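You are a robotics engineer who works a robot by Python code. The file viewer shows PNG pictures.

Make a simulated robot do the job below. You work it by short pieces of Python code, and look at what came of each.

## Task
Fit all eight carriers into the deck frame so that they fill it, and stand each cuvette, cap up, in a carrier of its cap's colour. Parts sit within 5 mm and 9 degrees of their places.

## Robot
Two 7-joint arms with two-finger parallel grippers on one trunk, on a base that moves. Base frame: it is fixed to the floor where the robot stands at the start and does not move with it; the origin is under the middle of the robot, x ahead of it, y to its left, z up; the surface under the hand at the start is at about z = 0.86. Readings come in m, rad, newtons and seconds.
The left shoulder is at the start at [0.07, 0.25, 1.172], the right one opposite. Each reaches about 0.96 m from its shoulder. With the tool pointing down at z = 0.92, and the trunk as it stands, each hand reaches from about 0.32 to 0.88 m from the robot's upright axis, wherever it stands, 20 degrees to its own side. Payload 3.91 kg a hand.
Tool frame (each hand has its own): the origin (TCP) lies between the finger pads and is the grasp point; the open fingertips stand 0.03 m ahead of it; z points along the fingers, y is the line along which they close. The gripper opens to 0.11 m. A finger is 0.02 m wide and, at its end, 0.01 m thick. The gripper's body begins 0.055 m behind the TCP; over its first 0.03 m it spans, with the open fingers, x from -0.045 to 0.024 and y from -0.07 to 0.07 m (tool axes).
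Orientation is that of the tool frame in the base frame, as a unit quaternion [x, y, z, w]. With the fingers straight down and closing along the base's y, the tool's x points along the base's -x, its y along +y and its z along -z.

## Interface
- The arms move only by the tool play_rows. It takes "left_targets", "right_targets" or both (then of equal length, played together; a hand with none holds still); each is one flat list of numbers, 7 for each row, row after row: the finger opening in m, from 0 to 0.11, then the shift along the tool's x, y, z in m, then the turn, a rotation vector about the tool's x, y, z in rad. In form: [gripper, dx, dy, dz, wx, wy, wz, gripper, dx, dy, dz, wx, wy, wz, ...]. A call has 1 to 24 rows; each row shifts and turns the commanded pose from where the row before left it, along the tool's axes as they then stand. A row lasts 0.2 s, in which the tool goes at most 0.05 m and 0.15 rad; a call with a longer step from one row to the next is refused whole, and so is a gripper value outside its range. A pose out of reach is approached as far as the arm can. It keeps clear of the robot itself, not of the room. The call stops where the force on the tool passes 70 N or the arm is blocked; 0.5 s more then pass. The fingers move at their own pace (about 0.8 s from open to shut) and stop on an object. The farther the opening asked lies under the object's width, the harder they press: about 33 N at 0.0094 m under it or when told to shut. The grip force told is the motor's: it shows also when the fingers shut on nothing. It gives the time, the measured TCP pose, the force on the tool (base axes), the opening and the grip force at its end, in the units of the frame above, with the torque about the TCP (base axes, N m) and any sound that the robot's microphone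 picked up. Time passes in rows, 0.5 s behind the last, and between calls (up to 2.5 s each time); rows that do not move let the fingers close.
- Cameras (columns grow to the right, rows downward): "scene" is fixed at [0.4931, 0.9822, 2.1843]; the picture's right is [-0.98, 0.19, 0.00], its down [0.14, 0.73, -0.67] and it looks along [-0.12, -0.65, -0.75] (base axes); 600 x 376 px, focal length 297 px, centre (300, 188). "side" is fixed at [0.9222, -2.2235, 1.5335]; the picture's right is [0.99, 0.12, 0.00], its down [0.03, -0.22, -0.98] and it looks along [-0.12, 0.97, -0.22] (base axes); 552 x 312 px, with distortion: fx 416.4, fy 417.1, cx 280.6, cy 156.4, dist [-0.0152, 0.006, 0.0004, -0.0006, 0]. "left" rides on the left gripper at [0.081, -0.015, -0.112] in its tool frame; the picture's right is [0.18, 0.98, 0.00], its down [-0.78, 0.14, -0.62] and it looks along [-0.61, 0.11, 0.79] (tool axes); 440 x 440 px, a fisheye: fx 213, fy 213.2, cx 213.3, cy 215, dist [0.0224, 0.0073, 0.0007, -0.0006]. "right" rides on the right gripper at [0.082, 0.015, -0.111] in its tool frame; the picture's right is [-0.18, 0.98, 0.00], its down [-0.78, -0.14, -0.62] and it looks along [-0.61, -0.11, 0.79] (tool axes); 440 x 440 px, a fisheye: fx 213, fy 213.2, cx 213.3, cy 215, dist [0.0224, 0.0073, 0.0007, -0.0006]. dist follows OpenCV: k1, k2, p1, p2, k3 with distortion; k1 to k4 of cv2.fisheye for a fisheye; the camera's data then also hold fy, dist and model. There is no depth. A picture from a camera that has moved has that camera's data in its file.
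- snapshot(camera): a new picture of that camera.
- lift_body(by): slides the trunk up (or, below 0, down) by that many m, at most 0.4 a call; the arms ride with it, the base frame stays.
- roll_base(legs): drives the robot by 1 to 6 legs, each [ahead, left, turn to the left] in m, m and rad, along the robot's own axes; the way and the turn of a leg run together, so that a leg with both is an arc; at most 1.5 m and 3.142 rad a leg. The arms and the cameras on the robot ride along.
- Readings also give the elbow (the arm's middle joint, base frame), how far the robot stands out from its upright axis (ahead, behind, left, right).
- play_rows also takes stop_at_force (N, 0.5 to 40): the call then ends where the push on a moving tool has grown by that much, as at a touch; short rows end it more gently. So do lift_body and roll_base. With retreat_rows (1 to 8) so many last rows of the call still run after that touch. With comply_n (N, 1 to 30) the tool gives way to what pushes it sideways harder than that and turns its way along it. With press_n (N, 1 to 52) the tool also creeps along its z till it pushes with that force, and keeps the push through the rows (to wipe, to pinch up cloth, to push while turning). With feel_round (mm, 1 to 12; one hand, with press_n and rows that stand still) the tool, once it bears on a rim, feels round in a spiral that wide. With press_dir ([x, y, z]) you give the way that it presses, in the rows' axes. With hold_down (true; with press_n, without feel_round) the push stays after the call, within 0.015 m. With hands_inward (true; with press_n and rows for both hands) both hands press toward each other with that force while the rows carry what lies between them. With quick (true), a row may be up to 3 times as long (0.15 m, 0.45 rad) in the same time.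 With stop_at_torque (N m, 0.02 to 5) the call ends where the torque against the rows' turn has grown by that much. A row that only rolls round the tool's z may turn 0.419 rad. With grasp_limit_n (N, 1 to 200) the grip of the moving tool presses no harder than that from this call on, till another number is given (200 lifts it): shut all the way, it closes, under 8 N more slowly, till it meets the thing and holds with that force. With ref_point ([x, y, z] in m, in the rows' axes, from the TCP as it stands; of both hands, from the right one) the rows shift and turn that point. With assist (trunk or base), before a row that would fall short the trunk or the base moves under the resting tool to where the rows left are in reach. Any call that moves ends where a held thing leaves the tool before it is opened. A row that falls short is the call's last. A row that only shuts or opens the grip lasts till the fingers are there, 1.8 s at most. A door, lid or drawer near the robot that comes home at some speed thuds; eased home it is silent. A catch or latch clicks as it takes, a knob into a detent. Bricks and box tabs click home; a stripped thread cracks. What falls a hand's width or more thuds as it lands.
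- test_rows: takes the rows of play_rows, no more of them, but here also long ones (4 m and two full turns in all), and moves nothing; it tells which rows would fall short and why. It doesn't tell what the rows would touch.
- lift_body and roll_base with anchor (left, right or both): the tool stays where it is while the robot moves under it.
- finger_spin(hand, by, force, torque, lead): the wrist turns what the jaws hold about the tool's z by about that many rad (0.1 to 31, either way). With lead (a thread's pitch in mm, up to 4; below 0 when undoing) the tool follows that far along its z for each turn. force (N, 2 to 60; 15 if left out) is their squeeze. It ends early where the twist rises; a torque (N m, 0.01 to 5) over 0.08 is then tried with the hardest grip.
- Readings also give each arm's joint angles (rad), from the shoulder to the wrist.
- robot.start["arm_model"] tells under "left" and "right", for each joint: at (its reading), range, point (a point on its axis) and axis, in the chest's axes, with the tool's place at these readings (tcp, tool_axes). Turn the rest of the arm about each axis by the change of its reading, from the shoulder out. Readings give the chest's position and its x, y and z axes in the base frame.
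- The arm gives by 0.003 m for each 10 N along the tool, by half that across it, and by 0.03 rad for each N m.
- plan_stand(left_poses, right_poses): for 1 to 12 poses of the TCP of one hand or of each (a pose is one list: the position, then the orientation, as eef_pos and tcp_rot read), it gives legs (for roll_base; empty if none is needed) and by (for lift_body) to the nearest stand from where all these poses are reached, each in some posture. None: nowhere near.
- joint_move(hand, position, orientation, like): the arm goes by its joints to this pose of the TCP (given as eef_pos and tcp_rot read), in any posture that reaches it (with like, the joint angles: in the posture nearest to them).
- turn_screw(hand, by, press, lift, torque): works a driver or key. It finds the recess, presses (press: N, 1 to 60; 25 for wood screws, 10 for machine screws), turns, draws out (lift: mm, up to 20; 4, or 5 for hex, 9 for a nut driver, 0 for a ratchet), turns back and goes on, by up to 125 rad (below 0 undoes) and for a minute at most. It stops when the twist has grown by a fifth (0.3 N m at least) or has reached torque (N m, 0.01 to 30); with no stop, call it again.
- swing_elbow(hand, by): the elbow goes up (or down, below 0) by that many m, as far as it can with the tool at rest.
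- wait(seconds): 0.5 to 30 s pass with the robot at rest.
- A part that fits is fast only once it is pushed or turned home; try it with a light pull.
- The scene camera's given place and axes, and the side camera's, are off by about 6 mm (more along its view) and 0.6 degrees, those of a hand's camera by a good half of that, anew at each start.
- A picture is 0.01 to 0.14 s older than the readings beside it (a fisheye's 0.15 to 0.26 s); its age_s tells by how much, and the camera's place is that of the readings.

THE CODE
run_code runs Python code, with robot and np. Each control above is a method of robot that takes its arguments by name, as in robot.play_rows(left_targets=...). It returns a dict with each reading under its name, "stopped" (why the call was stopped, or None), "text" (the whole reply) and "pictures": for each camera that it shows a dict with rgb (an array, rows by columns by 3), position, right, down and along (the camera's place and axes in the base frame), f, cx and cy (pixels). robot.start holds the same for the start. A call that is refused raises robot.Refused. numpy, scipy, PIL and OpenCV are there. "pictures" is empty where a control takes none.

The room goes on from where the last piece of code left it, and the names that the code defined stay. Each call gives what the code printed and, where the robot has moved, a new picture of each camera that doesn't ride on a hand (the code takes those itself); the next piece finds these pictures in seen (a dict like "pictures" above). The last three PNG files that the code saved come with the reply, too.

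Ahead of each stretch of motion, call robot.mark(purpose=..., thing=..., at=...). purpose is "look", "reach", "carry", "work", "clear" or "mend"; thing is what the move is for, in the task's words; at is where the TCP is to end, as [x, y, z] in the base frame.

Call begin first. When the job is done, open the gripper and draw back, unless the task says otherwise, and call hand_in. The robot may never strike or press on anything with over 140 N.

Request:
begin()

```text
The code runs in /workdir/runs/start0.
time: 0.0
left_eef_pos: [0.6125, 0.3248, 1.1185]
left_tcp_rot: [0.001, 1.0, 0.0, -0.001]
left_ft_force: [-0.4, -0.2, -0.7]
left_ft_torque: [-0.01, -0.03, -0.01]
left_finger_gap: 0.1099
left_gripper_force: 0.1
left_joint angles: [1.47, 0.845, -1.054, 1.621, 1.518, -2.012, 0.747]
left_elbow: [0.3483, 0.5399, 1.1545]
right_eef_pos: [0.6362, -0.27, 1.1681]
right_tcp_rot: [0.0, 1.0, 0.0, -0.001]
right_ft_force: [0.1, 0.1, 0.1]
right_ft_torque: [0.04, 0.0, 0.01]
right_finger_gap: 0.11
right_gripper_force: 0.1
right_joint angles: [1.642, 0.712, -1.176, 1.497, -1.548, 2.012, -2.34]
right_elbow: [0.382, -0.5005, 1.2041]
trunk travel left (down, up): [-0.607, 0.333]
robot x, y, heading: [-0.0029, 0.0017, -0.003]
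stands out: [0.694, 0.29, 0.623, 0.581]
chest position: [0.0054, -0.0005, 1.1727]
chest axes: [[1.0, 0.0, -0.0043], [0.0, 1.0, -0.0002], [0.0043, 0.0002, 1.0]]
at 0 s; pictures: scene, side
```

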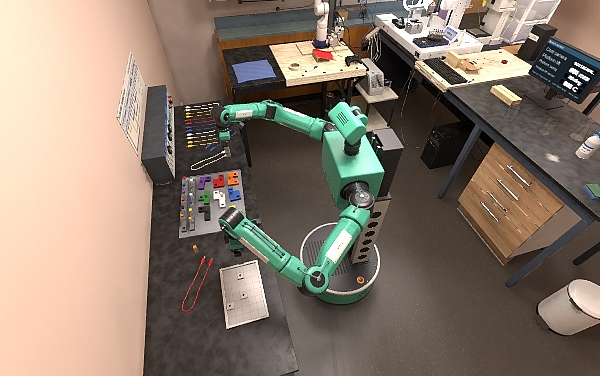

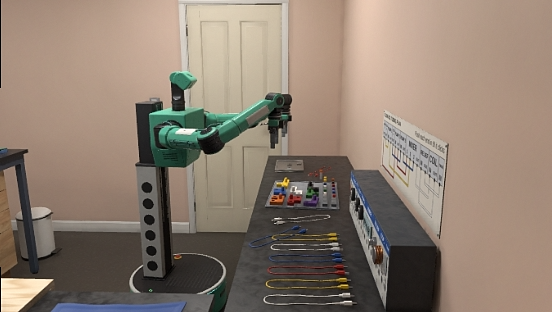

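```python
from PIL import Image
import cv2, json
print(robot.start.keys())
print(robot.start['arm_model'])
pics={}
for c in ['scene','side','left','right']:
    r=robot.snapshot(camera=c)
    pics[c]=r['pictures'][c]
    print(c,{k:v for k,v in pics[c].items() if k!='rgb'})
def up(img,box,s,name):
    im=Image.fromarray(img).crop(box)
    im=im.resize((int(im.width*s),int(im.height*s)),Image.BICUBIC); im.save(name)
up(pics['scene']['rgb'],(160,150,290,340),6,'a.png')
up(pics['left']['rgb'],(0,0,440,440),2.2,'b.png')
up(pics['right']['rgb'],(0,0,440,440),2.2,'c.png')
```

```text
dict_keys(['stopped', 'text', 'time', 'left_eef_pos', 'left_tcp_rot', 'left_ft_force', 'left_ft_torque', 'left_finger_gap', 'left_gripper_force', 'left_joint angles', 'left_elbow', 'right_eef_pos', 'right_tcp_rot', 'right_ft_force', 'right_ft_torque', 'right_finger_gap', 'right_gripper_force', 'right_joint angles', 'right_elbow', 'trunk travel left (down, up)', 'robot x, y, heading', 'stands out', 'chest position', 'chest axes', 'pictures', 'arm_model'])
{'left': {'at': [1.46974, 0.84491, -1.05383, 1.62211, 1.51861, -2.01202, 0.7477], 'range': [[-1.15192, 2.96706], [-0.40143, 2.56563], [-2.56563, 2.56563], [0.03491, 2.51327], [-2.86234, 2.86234], [-2.00713, 2.00713], [-3.00197, 3.00197]], 'point': [[0.065, 0.1742, 0.0007], [0.065, 0.2498, 0.0007], [0.1442, 0.3395, -0.007], [0.3431, 0.5374, -0.0163], [0.4352, 0.479, 0.0339], [0.6013, 0.3243, 0.1426], [0.6017, 0.3243, 0.0876]], 'axis': [[0.0, -1.0, -0.0002], [0.0966, -0.0002, 0.9953], [-0.6606, -0.748, 0.064], [0.284, -0.3279, -0.901], [-0.6601, 0.6147, -0.4317], [-0.6796, -0.7336, -0.0052], [-0.0073, -0.0003, 1.0]], 'slides': [False, False, False, False, False, False, False], 'tcp': [0.6027, 0.3244, -0.0474], 'tool_axes': [[-1.0, -0.0004, -0.0073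], [-0.0004, 1.0, 0.0003], [0.0073, 0.0003, -1.0]]}, 'right': {'at': [1.64201, 0.71244, -1.17618, 1.49767, -1.54846, 2.01236, -2.34118], 'range': [[-1.15192, 2.96706], [-0.40143, 2.56563], [-2.56563, 2.56563], [0.03491, 2.51327], [-2.86234, 2.86234], [-2.00713, 2.00713], [-3.00197, 3.00197]], 'point': [[0.065, -0.1746, 0.0006], [0.065, -0.2502, 0.0006], [0.1555, -0.3287, 0.0074], [0.3782, -0.4978, 0.032], [0.4666, -0.435, 0.0836], [0.6242, -0.2717, 0.1924], [0.6246, -0.2717, 0.1374]], 'axis': [[0.0, -1.0, -0.0002], [0.0755, 0.0002, -0.9971], [0.7546, -0.6537, 0.057], [-0.3204, -0.2912, 0.9014], [0.6262, 0.6489, 0.4322], [-0.7177, 0.6963, -0.0054], [0.0076, 0.0001, -1.0]], 'slides': [False, False, False, False, False, False, False], 'tcp': [0.6256, -0.2717, 0.0024], 'tool_axes': [[-1.0, -0.0001, -0.0076], [-0.0001, 1.0, 0.0001], [0.0076, 0.0001, -1.0]]}}
scene {'position': array([0.4931, 0.9822, 2.1843]), 'right': array([-0.9826,  0.1856,  0.    ]), 'down': array([ 0.1386,  0.7337, -0.6652]), 'along': array([-0.1235, -0.6536, -0.7467]), 'f': 297.3, 'cx': 300.0, 'cy': 188.0, 'age_s': 0.08}
side {'position': array([ 0.9222, -2.2235,  1.5335]), 'right': array([0.9922, 0.1244, 0.    ]), 'down': array([ 0.0274, -0.2185, -0.9754]), 'along': array([-0.1214,  0.9679, -0.2203]), 'f': 416.4, 'cx': 280.6, 'cy': 156.4, 'fy': 417.1, 'dist': array([-0.0152,  0.006 ,  0.0004, -0.0006,  0.    ]), 'model': 'radial', 'age_s': 0.047}
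left {'position': array([0.5315, 0.3093, 1.231 ]), 'right': array([-1.784e-01,  9.839e-01, -8.000e-04]), 'down': array([0.7765, 0.1412, 0.6141]), 'along': array([ 0.6043,  0.1089, -0.7893]), 'f': 213.0, 'cx': 213.3, 'cy': 215.0, 'fy': 213.2, 'dist': array([ 0.0224,  0.0073,  0.0007, -0.0006]), 'model': 'fisheye', 'age_s': 0.24}
right {'position': array([ 0.5531, -0.257 ,  1.2811]), 'right': array([1.769e-01, 9.842e-01, 4.000e-04]), 'down': array([ 0.776 , -0.1398,  0.615 ]), 'along': array([ 0.6054, -0.1084, -0.7886]), 'f': 213.0, 'cx': 213.3, 'cy': 215.0, 'fy': 213.2, 'dist': array([ 0.0224,  0.0073,  0.0007, -0.0006]), 'model': 'fisheye', 'age_s': 0.209}
at 0 s; pictures: a.png, b.png, c.png
```

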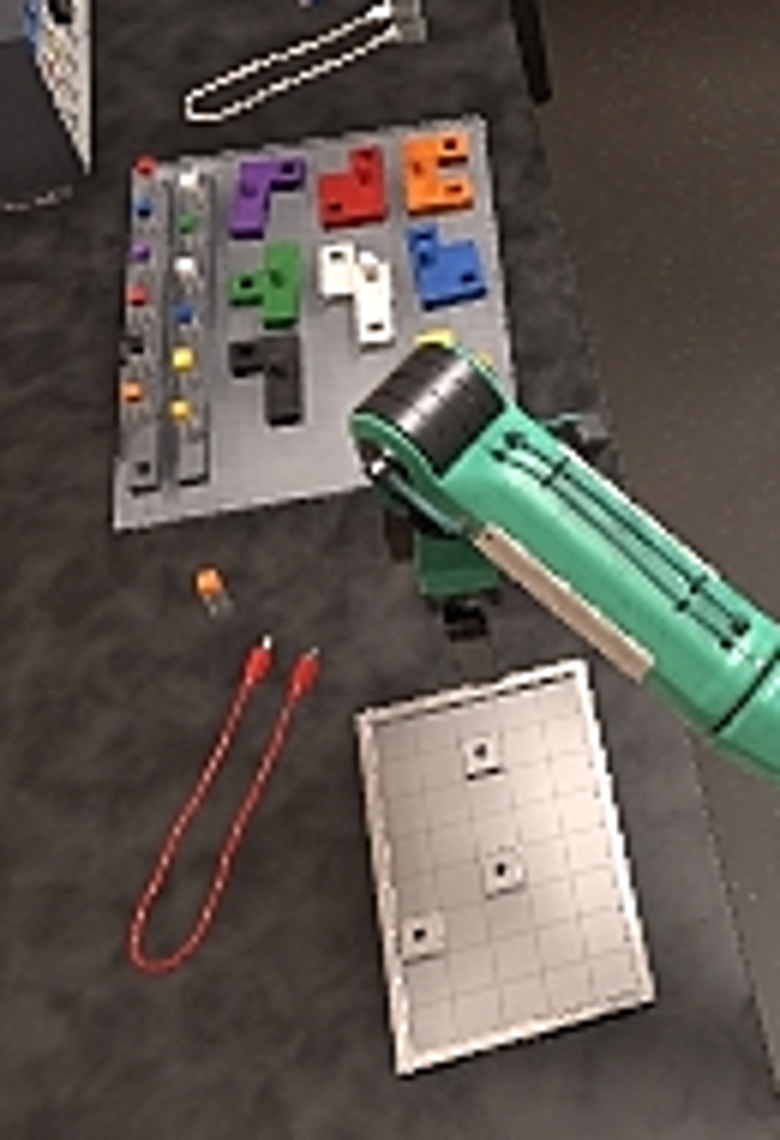

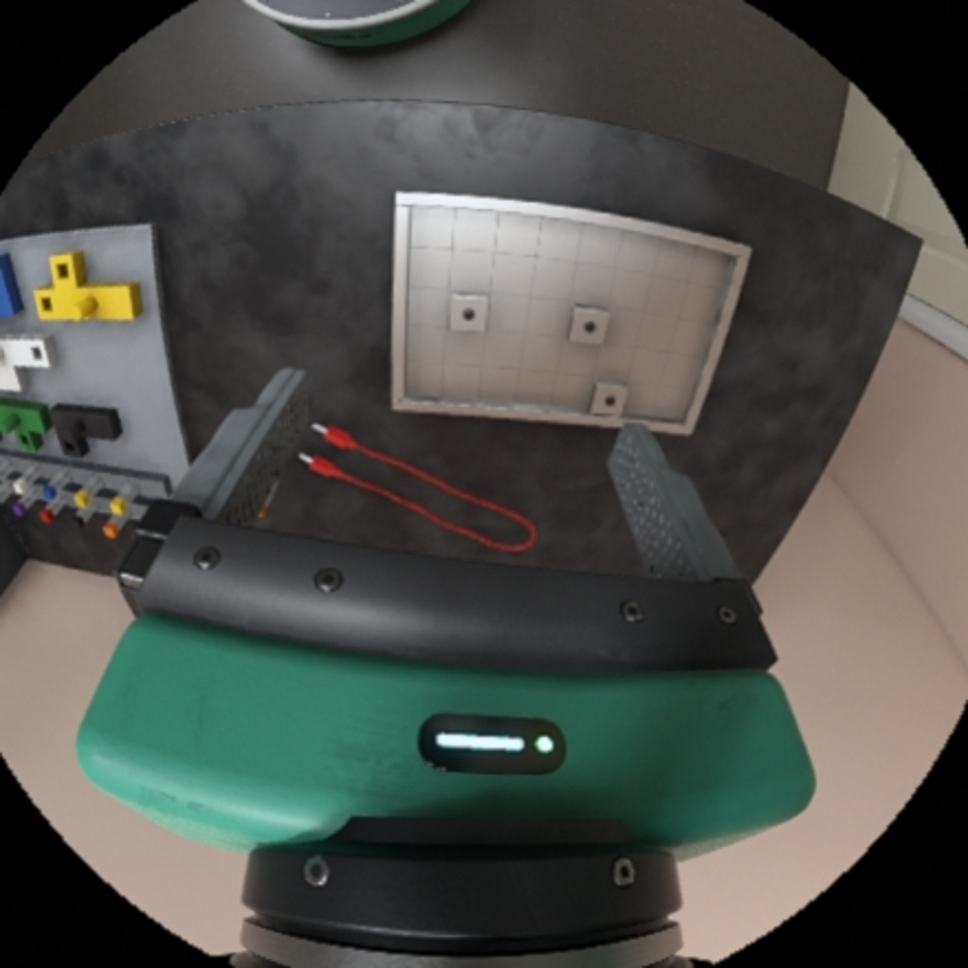

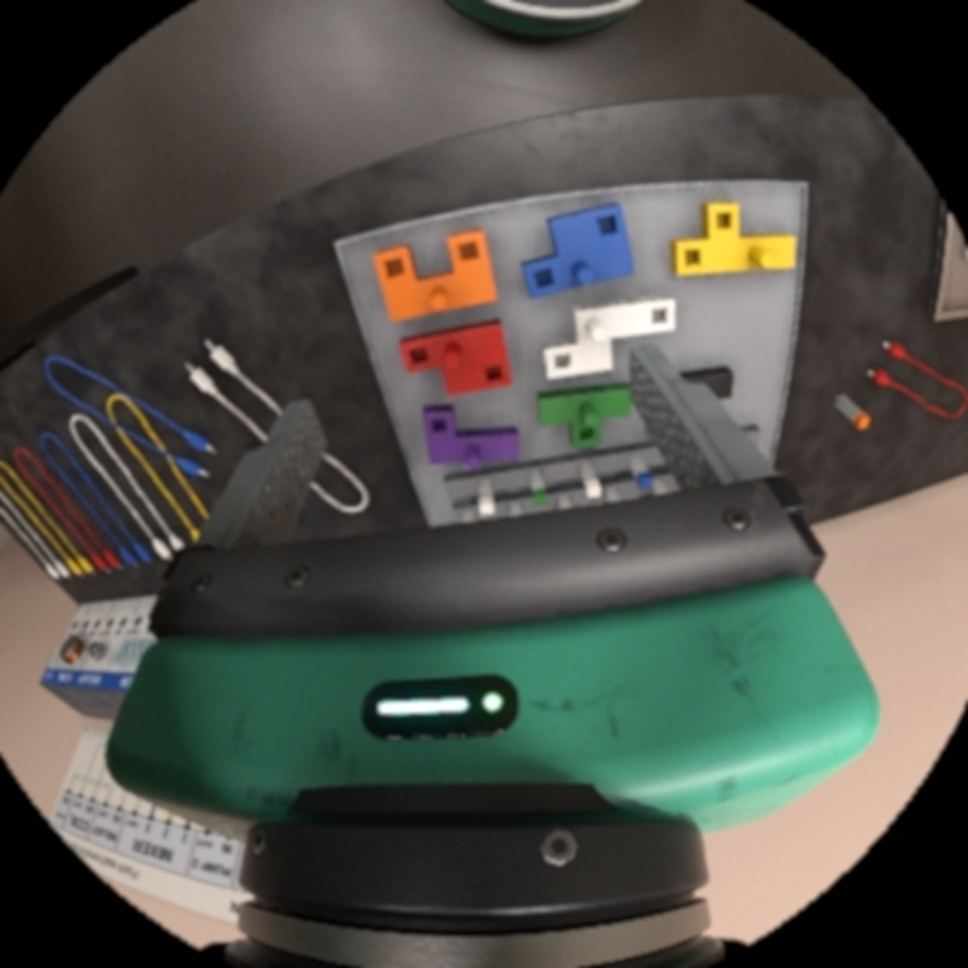

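```python
from scipy.spatial.transform import Rotation as Rot
from PIL import ImageDraw
def camR(c): 
    return np.array([c['right'],c['down'],c['along']])
def proj(c,P):
    P=np.asarray(P,float); sh=P.shape[:-1]
    q=(P.reshape(-1,3)-c['position'])@camR(c).T
    fx=c['f']; fy=c.get('fy',fx)
    if c.get('model')=='fisheye':
        r=np.hypot(q[:,0],q[:,1]); th=np.arctan2(r,q[:,2]); k=c['dist']
        td=th*(1+k[0]*th**2+k[1]*th**4+k[2]*th**6+k[3]*th**8)
        s=td/np.maximum(r,1e-12); x=q[:,0]*s; y=q[:,1]*s
    else:
        x=q[:,0]/q[:,2]; y=q[:,1]/q[:,2]
        if 'dist' in c:
            k1,k2,p1,p2,k3=c['dist']; r2=x*x+y*y; d=1+k1*r2+k2*r2**2+k3*r2**3
            x,y=x*d+2*p1*x*y+p2*(r2+2*x*x), y*d+p1*(r2+2*y*y)+2*p2*x*y
    return np.stack([fx*x+c['cx'],fy*y+c['cy']],-1).reshape(*sh,2)
def ray(c,uv):
    uv=np.asarray(uv,float).reshape(-1,2)
    fx=c['f']; fy=c.get('fy',fx)
    x=(uv[:,0]-c['cx'])/fx; y=(uv[:,1]-c['cy'])/fy
    if c.get('model')=='fisheye':
        td=np.hypot(x,y); th=td.copy(); k=c['dist']
        for _ in range(20):
            th=td/(1+k[0]*th**2+k[1]*th**4+k[2]*th**6+k[3]*th**8)
        s=np.sin(th)/np.maximum(td,1e-12)
        q=np.stack([x*s,y*s,np.cos(th)],-1)
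    else:
        if 'dist' in c:
            K=np.eye(3); u=cv2.undistortPoints(np.stack([x,y],-1)[:,None],K,np.array(c['dist']))[:,0]; x,y=u[:,0],u[:,1]
        q=np.stack([x,y,np.ones_like(x)],-1); q/=np.linalg.norm(q,axis=1)[:,None]
    return q@camR(c)
def onz(c,uv,z):
    d=ray(c,uv); t=(z-c['position'][2])/d[:,2]
    return (c['position']+d*t[:,None]).squeeze()
def tri(obs):
    A=np.zeros((3,3)); b=np.zeros(3)
    for c,uv in obs:
        d=ray(c,uv)[0]; M=np.eye(3)-np.outer(d,d); A+=M; b+=M@c['position']
    p=np.linalg.solve(A,b)
    return p,[np.round(proj(c,p)-uv,1) for c,uv in obs]
def ortho(c,x0,x1,y0,y1,z,res=0.0005,name=None,grid=0.05,img=None):
    # picture up = +x, picture left = +y
    xs=np.arange(x1,x0,-res); ys=np.arange(y1,y0,-res)
    X,Y=np.meshgrid(xs,ys,indexing='ij')
    uv=proj(c,np.stack([X,Y,np.full_like(X,z)],-1)).astype(np.float32)
    o=cv2.remap(c['rgb'] if img is None else img,uv[...,0],uv[...,1],cv2.INTER_CUBIC)
    if name:
        im=Image.fromarray(np.clip(o,0,255).astype(np.uint8)); d=ImageDraw.Draw(im)
        if grid:
            for gx in np.arange(np.ceil(x0/grid)*grid,x1,grid):
                r=(x1-gx)/res; d.line([(0,r),(12,r)],fill=(0,255,255)); d.text((14,r-5),'%.2f'%gx,fill=(0,255,255))
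                for gy in np.arange(np.ceil(y0/grid)*grid,y1,grid):
                    cc=(y1-gy)/res; d.line([(cc-2,r),(cc+2,r)],fill=(0,255,255)); d.line([(cc,r-2),(cc,r+2)],fill=(0,255,255))
            for gy in np.arange(np.ceil(y0/grid)*grid,y1,grid):
                cc=(y1-gy)/res; d.line([(cc,0),(cc,12)],fill=(0,255,255)); d.text((cc-10,14),'%.2f'%gy,fill=(0,255,255))
        im.save(name)
    return o
def snap(cam,n=4):
    L=[robot.snapshot(camera=cam)['pictures'][cam] for _ in range(n)]
    c=dict(L[-1]); c['rgb']=np.round(np.mean([l['rgb'].astype(float) for l in L],0)).astype(np.uint8)
    return c
P0={c:snap(c,4) for c in ['scene','side','left','right']}
ortho(P0['right'],0.42,0.88,-0.3,0.25,0.88,0.0005,'a.png')
ortho(P0['left'],0.42,0.75,0.2,0.65,0.865,0.0004,'b.png')
ortho(P0['scene'],0.38,0.95,-0.35,0.68,0.87,0.0008,'c.png')
```

```text
at 0 s; pictures: a.png, b.png, c.png
```

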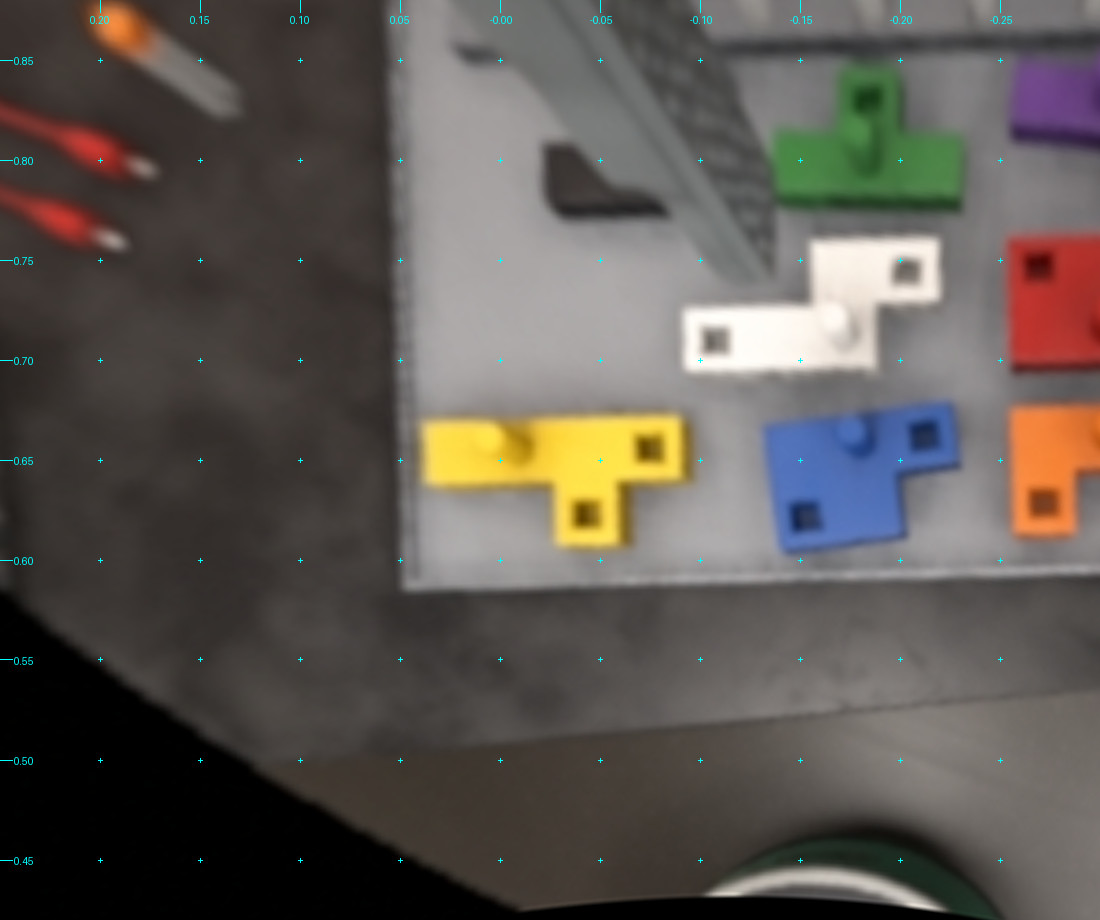

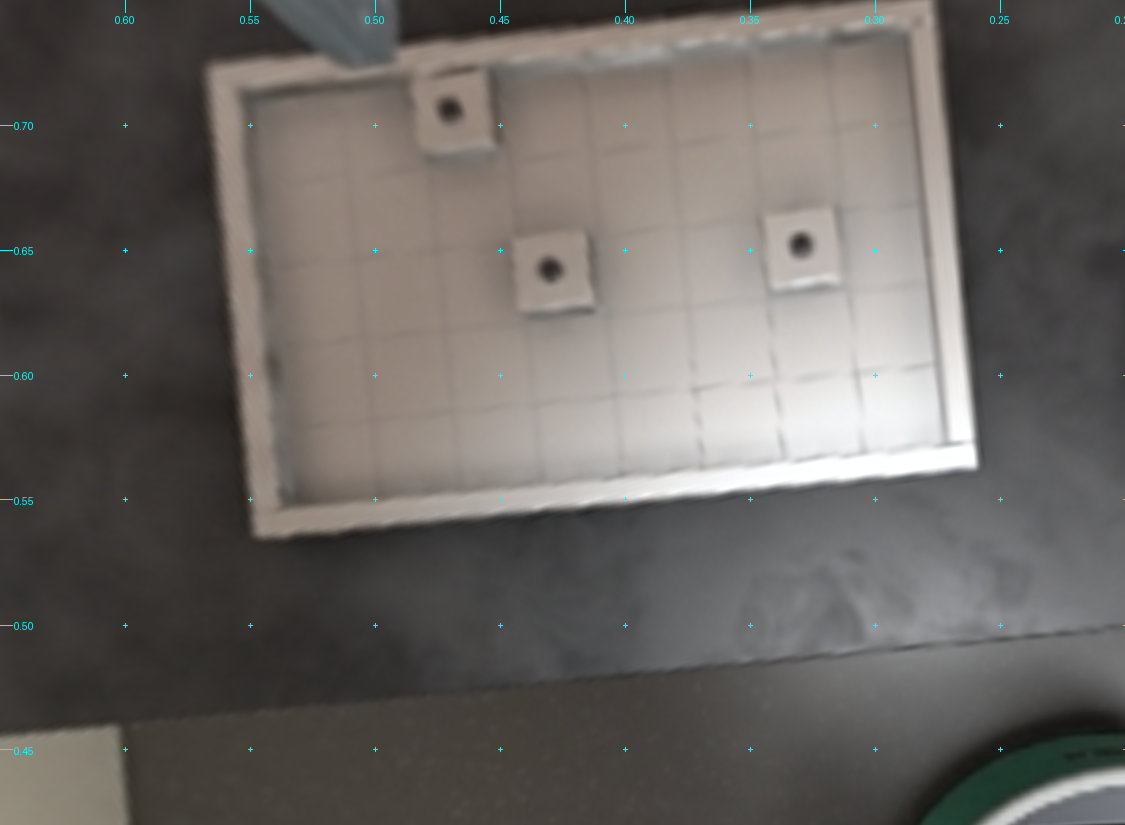

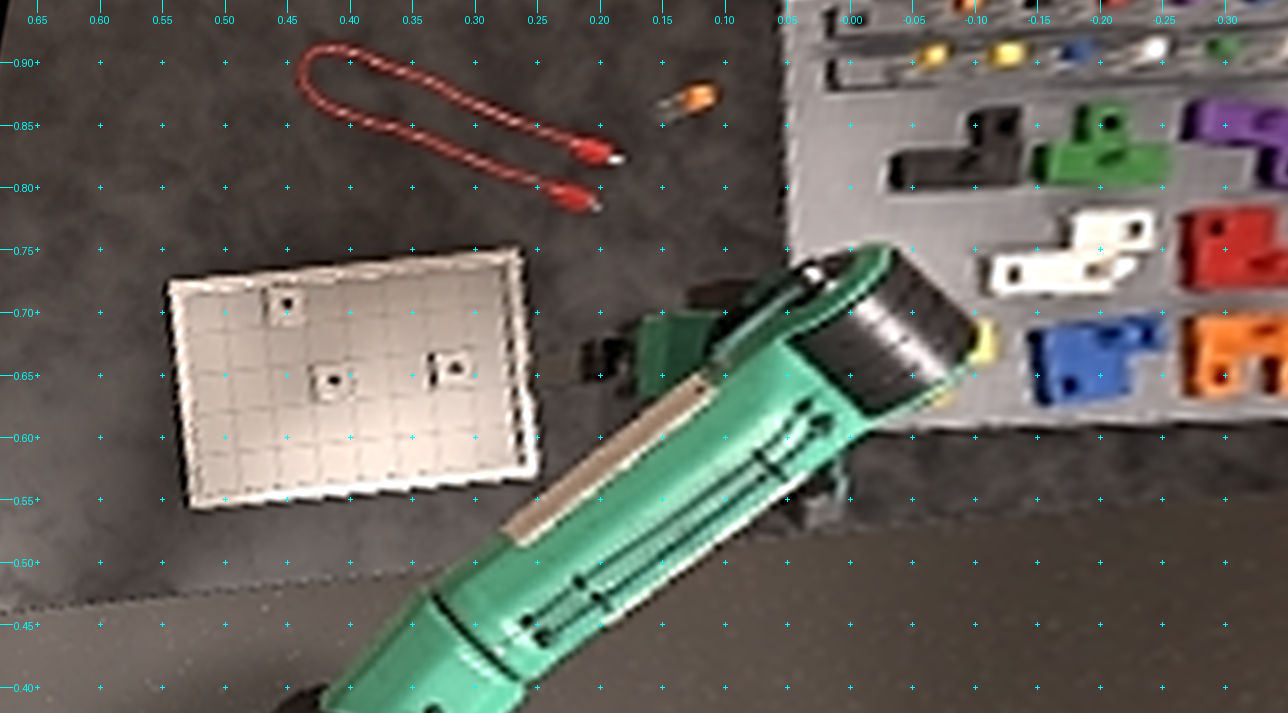

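```python
SH={'yellow':['XKXH','__H_'],'blue':['XKH','HX_'],'white':['__XH','HXK_'],'green':['_H_','XKX'],
    'red':['HX_','XKH'],'orange':['XKX','H_H'],'purple':['XKX','__H'],'black':['__H','XKX']}
def cells(n): return [(r,c,ch) for r,row in enumerate(SH[n]) for c,ch in enumerate(row) if ch!='_']
def rotc(cs,k):
    for _ in range(k): cs=[(-c,r,ch) for r,c,ch in cs]  # ccw seen from above
    return cs
blocked={(0,2),(2,3),(2,6)}
def solve():
    sols=[]
    free={(r,c) for r in range(5) for c in range(8)}-blocked
    def rec(free,left,pl):
        if not left: sols.append(dict(pl)); return
        t=min(free)
        for n in left:
            for k in range(4):
                cs=rotc(cells(n),k); m=min((r,c) for r,c,_ in cs)
                cs=[(r-m[0]+t[0],c-m[1]+t[1],ch) for r,c,ch in cs]
                s={(r,c) for r,c,_ in cs}
                if s<=free: rec(free-s,[x for x in left if x!=n],pl+[(n,(k,cs))])
    rec(free,list(SH),[]); return sols
sols=solve(); print(len(sols))
def show(s):
    g=[['###']*8 for _ in range(5)]
    for n,(k,cs) in s.items():
        for r,c,ch in cs: g[r][c]=(n[:2] if n!='black' else 'bk')+(ch if ch!='X' else '.')
    print('\n'.join(' '.join(r) for r in g)); print({n:v[0] for n,v in s.items()})
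for s in sols: show(s)
up(P0['scene']['rgb'],(172,162,252,245),12,'a.png')
up(P0['left']['rgb'],(0,95,130,260),7,'b.png')
up(P0['side']['rgb'],(255,150,365,215),11,'c.png')
```

```text
1
pu. puH ### wh. whH bk. bkK bk.
puK whH wh. whK gr. bkH orH or.
pu. reH blH ### grK grH ### orK
re. reK blK bl. gr. yeH orH or.
reH re. bl. blH yeH ye. yeK ye.
{'purple': 1, 'white': 0, 'black': 2, 'green': 3, 'orange': 3, 'red': 1, 'blue': 1, 'yellow': 2}
at 0 s; pictures: a.png, b.png, c.png
```

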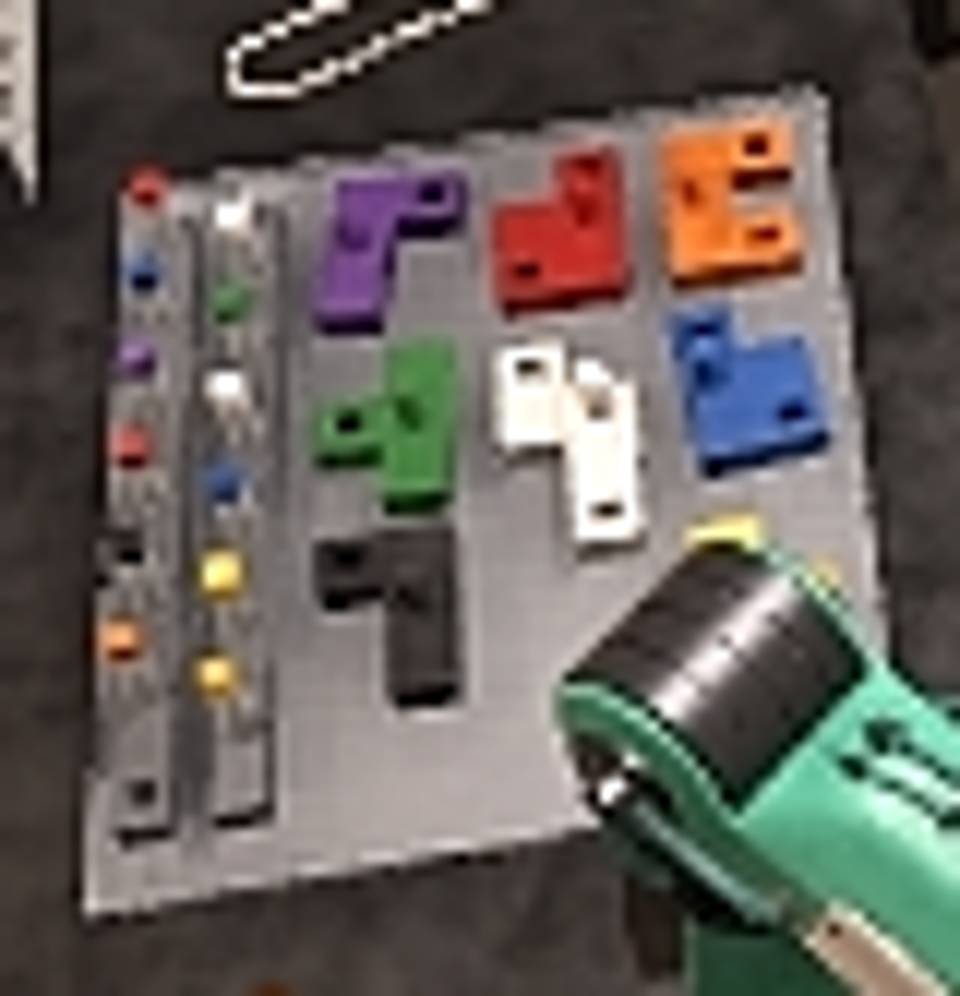

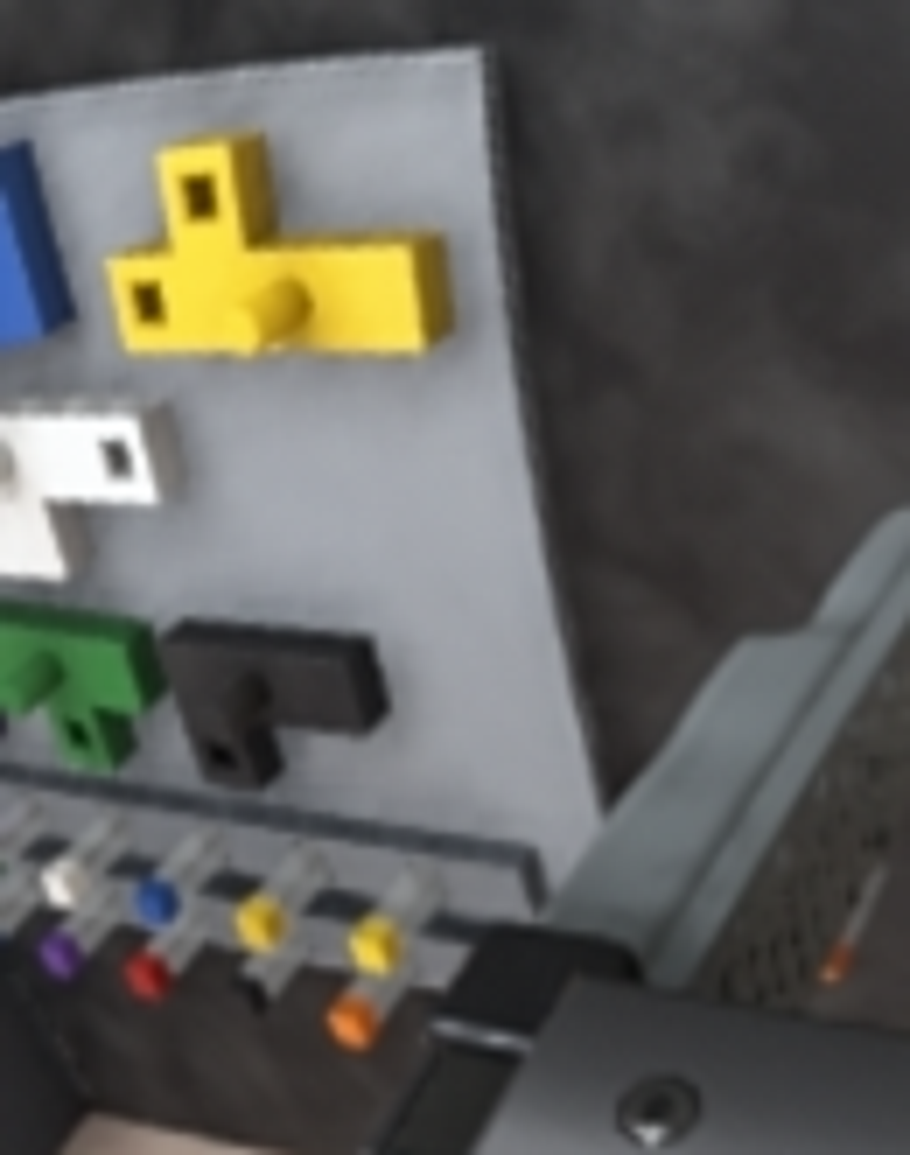

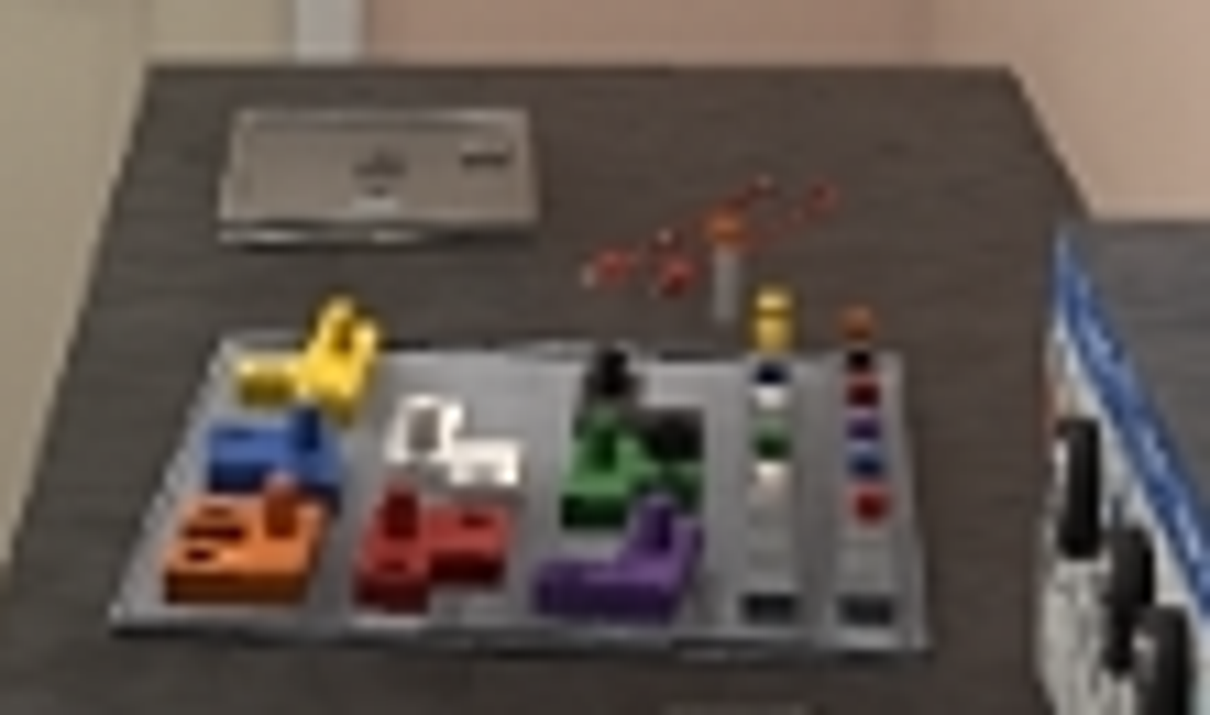

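```python
def px(box,s,x,y): return np.array([box[0]+x/s-0.5,box[1]+y/s-0.5])
bS=(172,162); bL=(0,95); bD=(255,150)
S,L,R_,D=P0['scene'],P0['left'],P0['right'],P0['side']
print('yellow hole1',tri([(L,px(bL,7,199,196)),(R_,px((0,0),2.2,724,220))]))
print('yellow hole2',tri([(L,px(bL,7,148,301)),(R_,px((0,0),2.2,692,257))]))
print('white hole',tri([(L,px(bL,7,118,458)),(R_,px((0,0),2.2,659,316))]))
print('mat corner',tri([(L,px(bL,7,482,47)),(R_,px((0,0),2.2,808,182))]))
print('yellow knob top',tri([(L,px(bL,7,238,328)),(R_,px((0,0),2.2,764,257))]))
for n,a,b,c in [('orange',(352,1023),(120,640),(857,322)),('y1',(375,948),(217,675),(772,300)),('y2',(260,925),(221,572),(772,328)),('blue',(155,902),(224,483),(770,372)),('red',(147,975),(130,445),(862,393))]:
    print(n,tri([(L,px(bL,7,*a)),(S,px(bS,12,*b)),(D,px(bD,11,*c))]))
print('far red',tri([(S,px(bS,12,148,188)),(D,px(bD,11,870,505))]))
print('loose',tri([(R_,px((0,0),2.2,861,421)),(D,px(bD,11,725,228)),(S,px((160,150),6,208,580))]))
up(S['rgb'],(130,75,260,215),7,'a.png')
up(D['rgb'],(330,150,460,312),7,'b.png')
up(D['rgb'],(110,60,330,312),4,'c.png')
```

```text
yellow hole1 (array([ 0.62722309, -0.04518569,  0.88579173]), [array([-0.1, -2.8]), array([0.5, 2.9])])
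yellow hole2 (array([ 0.66003502, -0.07653018,  0.88510768]), [array([-0. , -2.6]), array([0.5, 2.8])])
white hole (array([ 0.7142009 , -0.10863869,  0.88496808]), [array([ 0. , -2.5]), array([0.6, 2.8])])
mat corner (array([0.59080093, 0.05471665, 0.87313155]), [array([-0. , -2.9]), array([0.2, 2.5])])
yellow knob top (array([ 0.657551  , -0.01484104,  0.908099  ]), [array([-0. , -3.5]), array([0.6, 3.4])])
orange (array([ 0.93010514, -0.05003503,  0.92230053]), [array([-0.5,  1.1]), array([0.4, 0.3]), array([-0.1,  0.3])])
y1 (array([ 0.88698437, -0.02175425,  0.92329665]), [array([-0.5,  1.8]), array([0.4, 0.3]), array([-0.3,  0.4])])
y2 (array([ 0.88798514, -0.07756288,  0.92439099]), [array([-0.8,  1.9]), array([0.4, 0.5]), array([-0.3,  0.5])])
blue (array([ 0.89003228, -0.13535657,  0.92053103]), [array([-0.1,  1.2]), array([0.5, 0.1]), array([0. , 0.3])])
red (array([ 0.93373938, -0.16473902,  0.92080471]), [array([-0.4,  1. ]), array([0.5, 0.3]), array([0.1, 0.2])])
far red (array([ 0.93797781, -0.33228689,  0.92232895]), [array([0.2, 0.1]), array([ 0.2, -0.1])])
loose (array([0.85405273, 0.15303041, 0.913627  ]), [array([-0.4,  4.8]), array([-1. ,  0.4]), array([1.3, 0.8])])
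at 0 s; pictures: a.png, b.png, c.png
```

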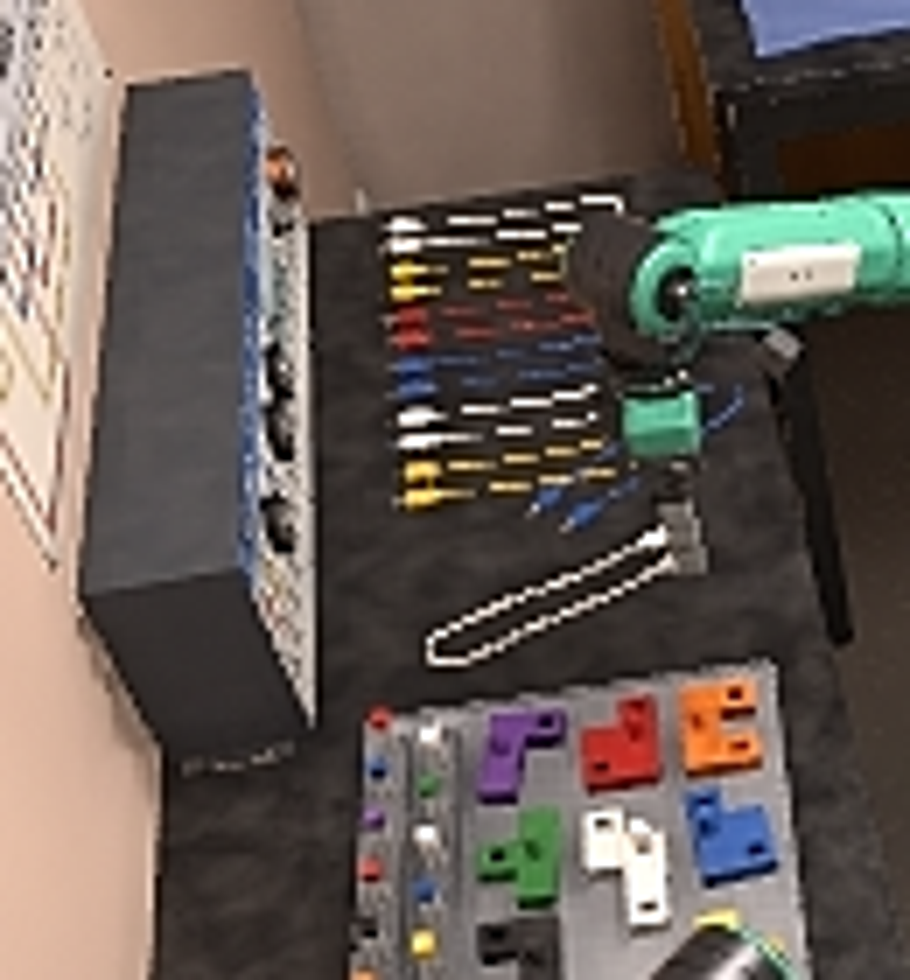

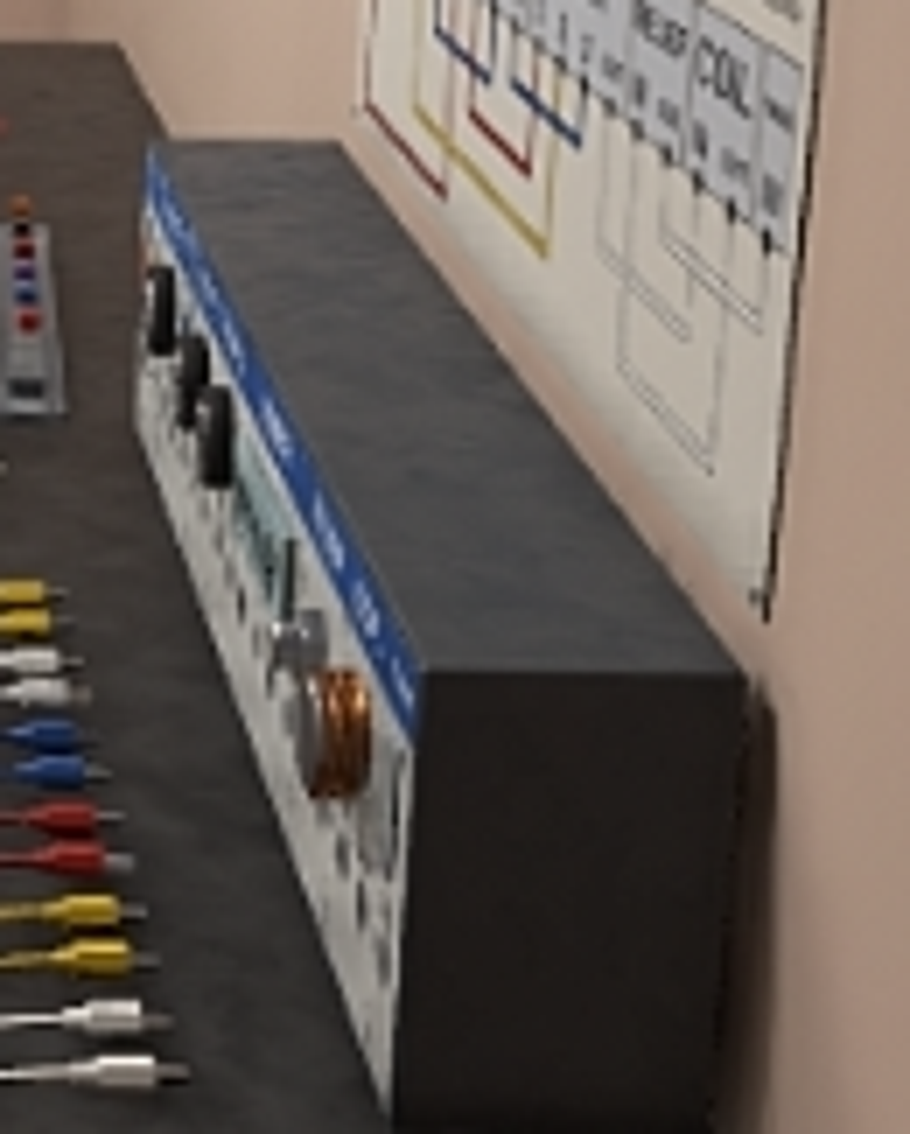

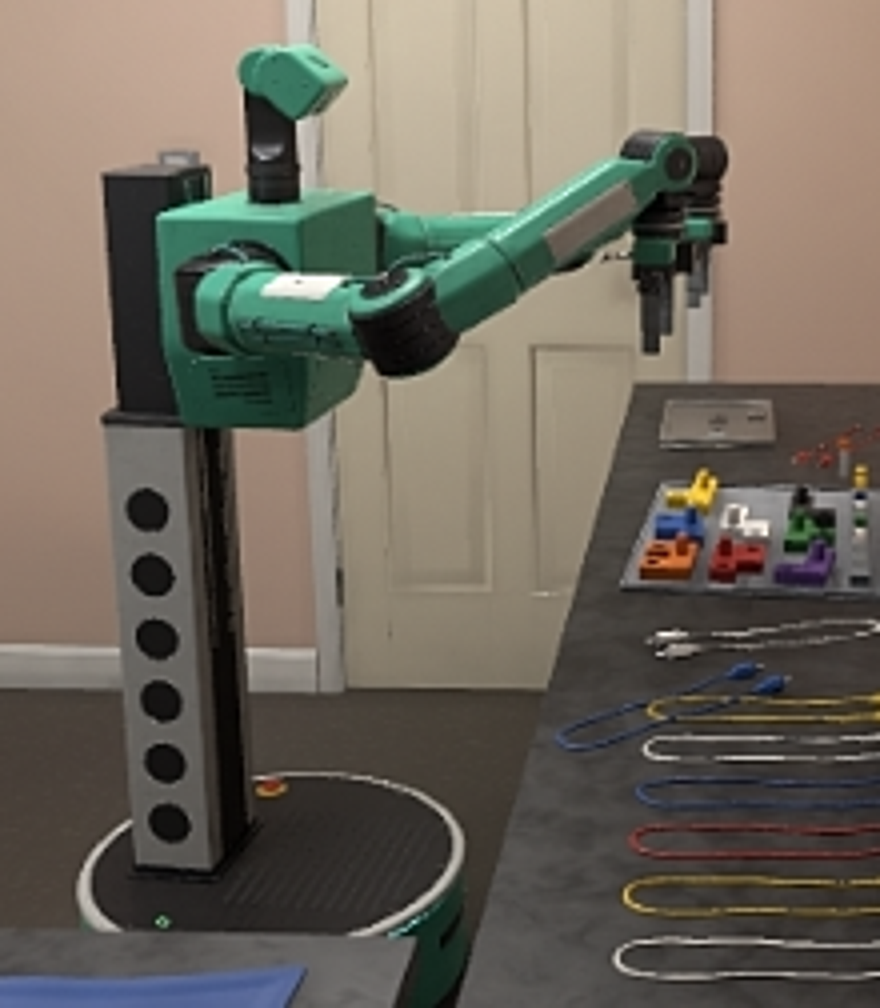

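```python
bS2=(130,75); bD2=(330,150)
print('console top front corner',tri([(S,px(bS2,7,243,570)),(D,px(bD2,7,152,141))]))
print('console bottom front corner',tri([(S,px(bS2,7,315,730)),(D,px(bD2,7,137,430))]))
print('console far top corner',tri([(S,px(bS2,7,250,68)),(D,px(bD2,7,422,670))]))
def Rz(a): return Rot.from_euler('z',a)
RDOWN=Rot.from_quat([0,1,0,0])
def Ryaw(deg): return Rz(np.radians(deg))*RDOWN
def rows_from(p0,R0,poses):
    out=[]; p=np.array(p0,float); R=R0
    for g,q,Rq in poses:
        d=R.inv().apply(np.array(q)-p); w=(R.inv()*Rq).as_rotvec()
        out+= [float(g),*map(float,d),*map(float,w)]; p=np.array(q,float); R=Rq
    return out
st=robot.start
def test_stand(b,h,seq):
    Rb=Rz(np.radians(h))
    poses=[(0.05,Rb.inv().apply(np.array(p)-[b[0],b[1],0]),Ryaw(y-h)) for p,y in seq]
    r=robot.test_rows(left_targets=rows_from(st['left_eef_pos'],Rot.from_quat(st['left_tcp_rot']),poses))
    return r
seq=[((0.715,-0.17,0.92),0),((0.70,0.1,1.0),3),((0.675,0.43,0.92),6),((0.75,0.1,1.0),3),((0.94,-0.335,1.0),0),((0.94,-0.335,0.935),0),((0.70,0.5,0.94),96),((0.565,0.52,0.94),96),((0.655,-0.01,0.92),0),((0.63,0.15,0.99),90),((0.585,0.32,0.92),186)]
r=test_stand((0.19,-0.25),-10,seq); print(r)
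```

```text
console top front corner (array([ 1.01087587, -0.37836438,  1.0611184 ]), [array([-0.2,  0. ]), array([-0.3,  0.1])])
console bottom front corner (array([ 1.01119337, -0.38512775,  0.86797995]), [array([0.4, 0.1]), array([ 0.4, -0.1])])
console far top corner (array([ 1.08440721, -1.17675923,  1.06519279]), [array([0.5, 0.2]), array([ 1.1, -0.5])])
{'stopped': None, 'text': 'every row is in reach', 'every row is in reach': '', 'pictures': {}}
at 0 s; pictures: scene, side
```

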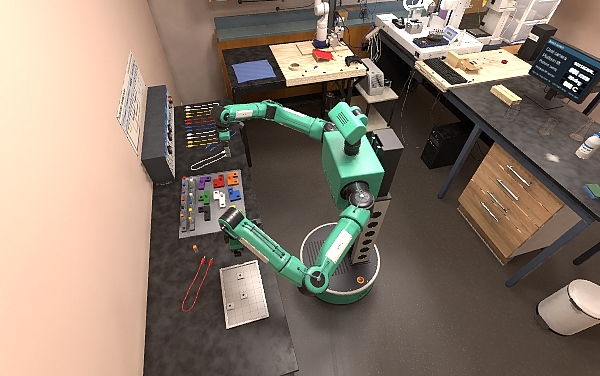

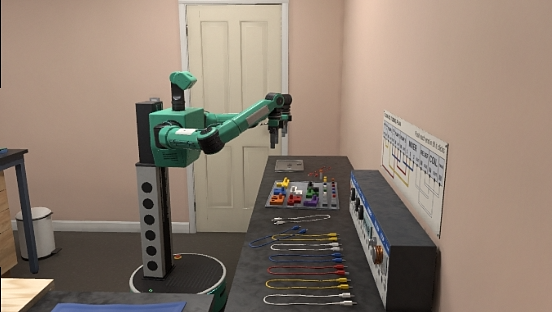

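```python
VIEWS=[]
def view(tag,n=4):
    Ls=[robot.snapshot(camera='left') for _ in range(n)]
    c=dict(Ls[-1]['pictures']['left']); c['imgf']=np.mean([l['pictures']['left']['rgb'].astype(np.float32) for l in Ls],0)
    c['rgb']=np.round(c['imgf']).astype(np.uint8); c['tag']=tag
    c['tp']=np.array(cur['left_eef_pos']); c['tq']=np.array(cur['left_tcp_rot']); c['gap']=cur['left_finger_gap']; c['q']=cur['left_joint angles']
    VIEWS.append(c); return c
cur=robot.start
v=view('start',6)
print(robot.snapshot(camera='left')['text'])
robot.mark(purpose='reach',thing='carriers on the mat',at=[0.85,-0.04,1.12])
cur=robot.roll_base(legs=[[0.208,-0.232,-0.175]])
print(cur['text'])
v=view('mat0',6)
print({k:x for k,x in v.items() if k not in('rgb','imgf')})
up(v['rgb'],(0,0,440,440),2.2,'a.png')
ortho(v,0.56,1.0,-0.4,0.2,0.88,0.0005,'b.png')
```

```text
taken
time: 2.5
left_eef_pos: [0.848, -0.0463, 1.1178]
left_tcp_rot: [0.091, 0.996, 0.0, -0.002]
left_ft_force: [-0.3, -1.0, -0.1]
left_ft_torque: [0.02, 0.0, -0.03]
left_finger_gap: 0.1099
left_gripper_force: 0.1
left_joint angles: [1.47, 0.843, -1.054, 1.62, 1.518, -2.012, 0.747]
left_elbow: [0.6258, 0.2106, 1.1525]
right_eef_pos: [0.7628, -0.6352, 1.1699]
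right_tcp_rot: [0.091, 0.996, 0.0, -0.002]
right_ft_force: [0.2, -0.5, -0.4]
right_ft_torque: [0.02, 0.02, 0.01]
right_finger_gap: 0.11
right_gripper_force: 0.1
right_joint angles: [1.642, 0.71, -1.176, 1.494, -1.548, 2.012, -2.342]
right_elbow: [0.4719, -0.8102, 1.2049]
trunk travel left (down, up): [-0.607, 0.333]
robot x, y, heading: [0.1856, -0.2547, -0.181]
stands out: [0.695, 0.29, 0.622, 0.582]
chest position: [0.1918, -0.2547, 1.1719]
chest axes: [[0.9834, -0.1812, -0.005], [0.1812, 0.9835, 0.0003], [0.0048, -0.0012, 1.0]]
{'position': array([ 0.7667, -0.0454,  1.232 ]), 'right': array([2.7e-03, 1.0e+00, 5.0e-04]), 'down': array([ 0.7912, -0.0024,  0.6115]), 'along': array([ 0.6115, -0.0014, -0.7912]), 'f': 213.0, 'cx': 213.3, 'cy': 215.0, 'fy': 213.2, 'dist': array([ 0.0224,  0.0073,  0.0007, -0.0006]), 'model': 'fisheye', 'age_s': 0.249, 'tag': 'mat0', 'tp': array([ 0.848 , -0.0463,  1.1178]), 'tq': array([ 0.091,  0.996,  0.   , -0.002]), 'gap': 0.1099, 'q': [1.47, 0.843, -1.054, 1.62, 1.518, -2.012, 0.747]}
at 3 s; pictures: scene, side, a.png, b.png
```

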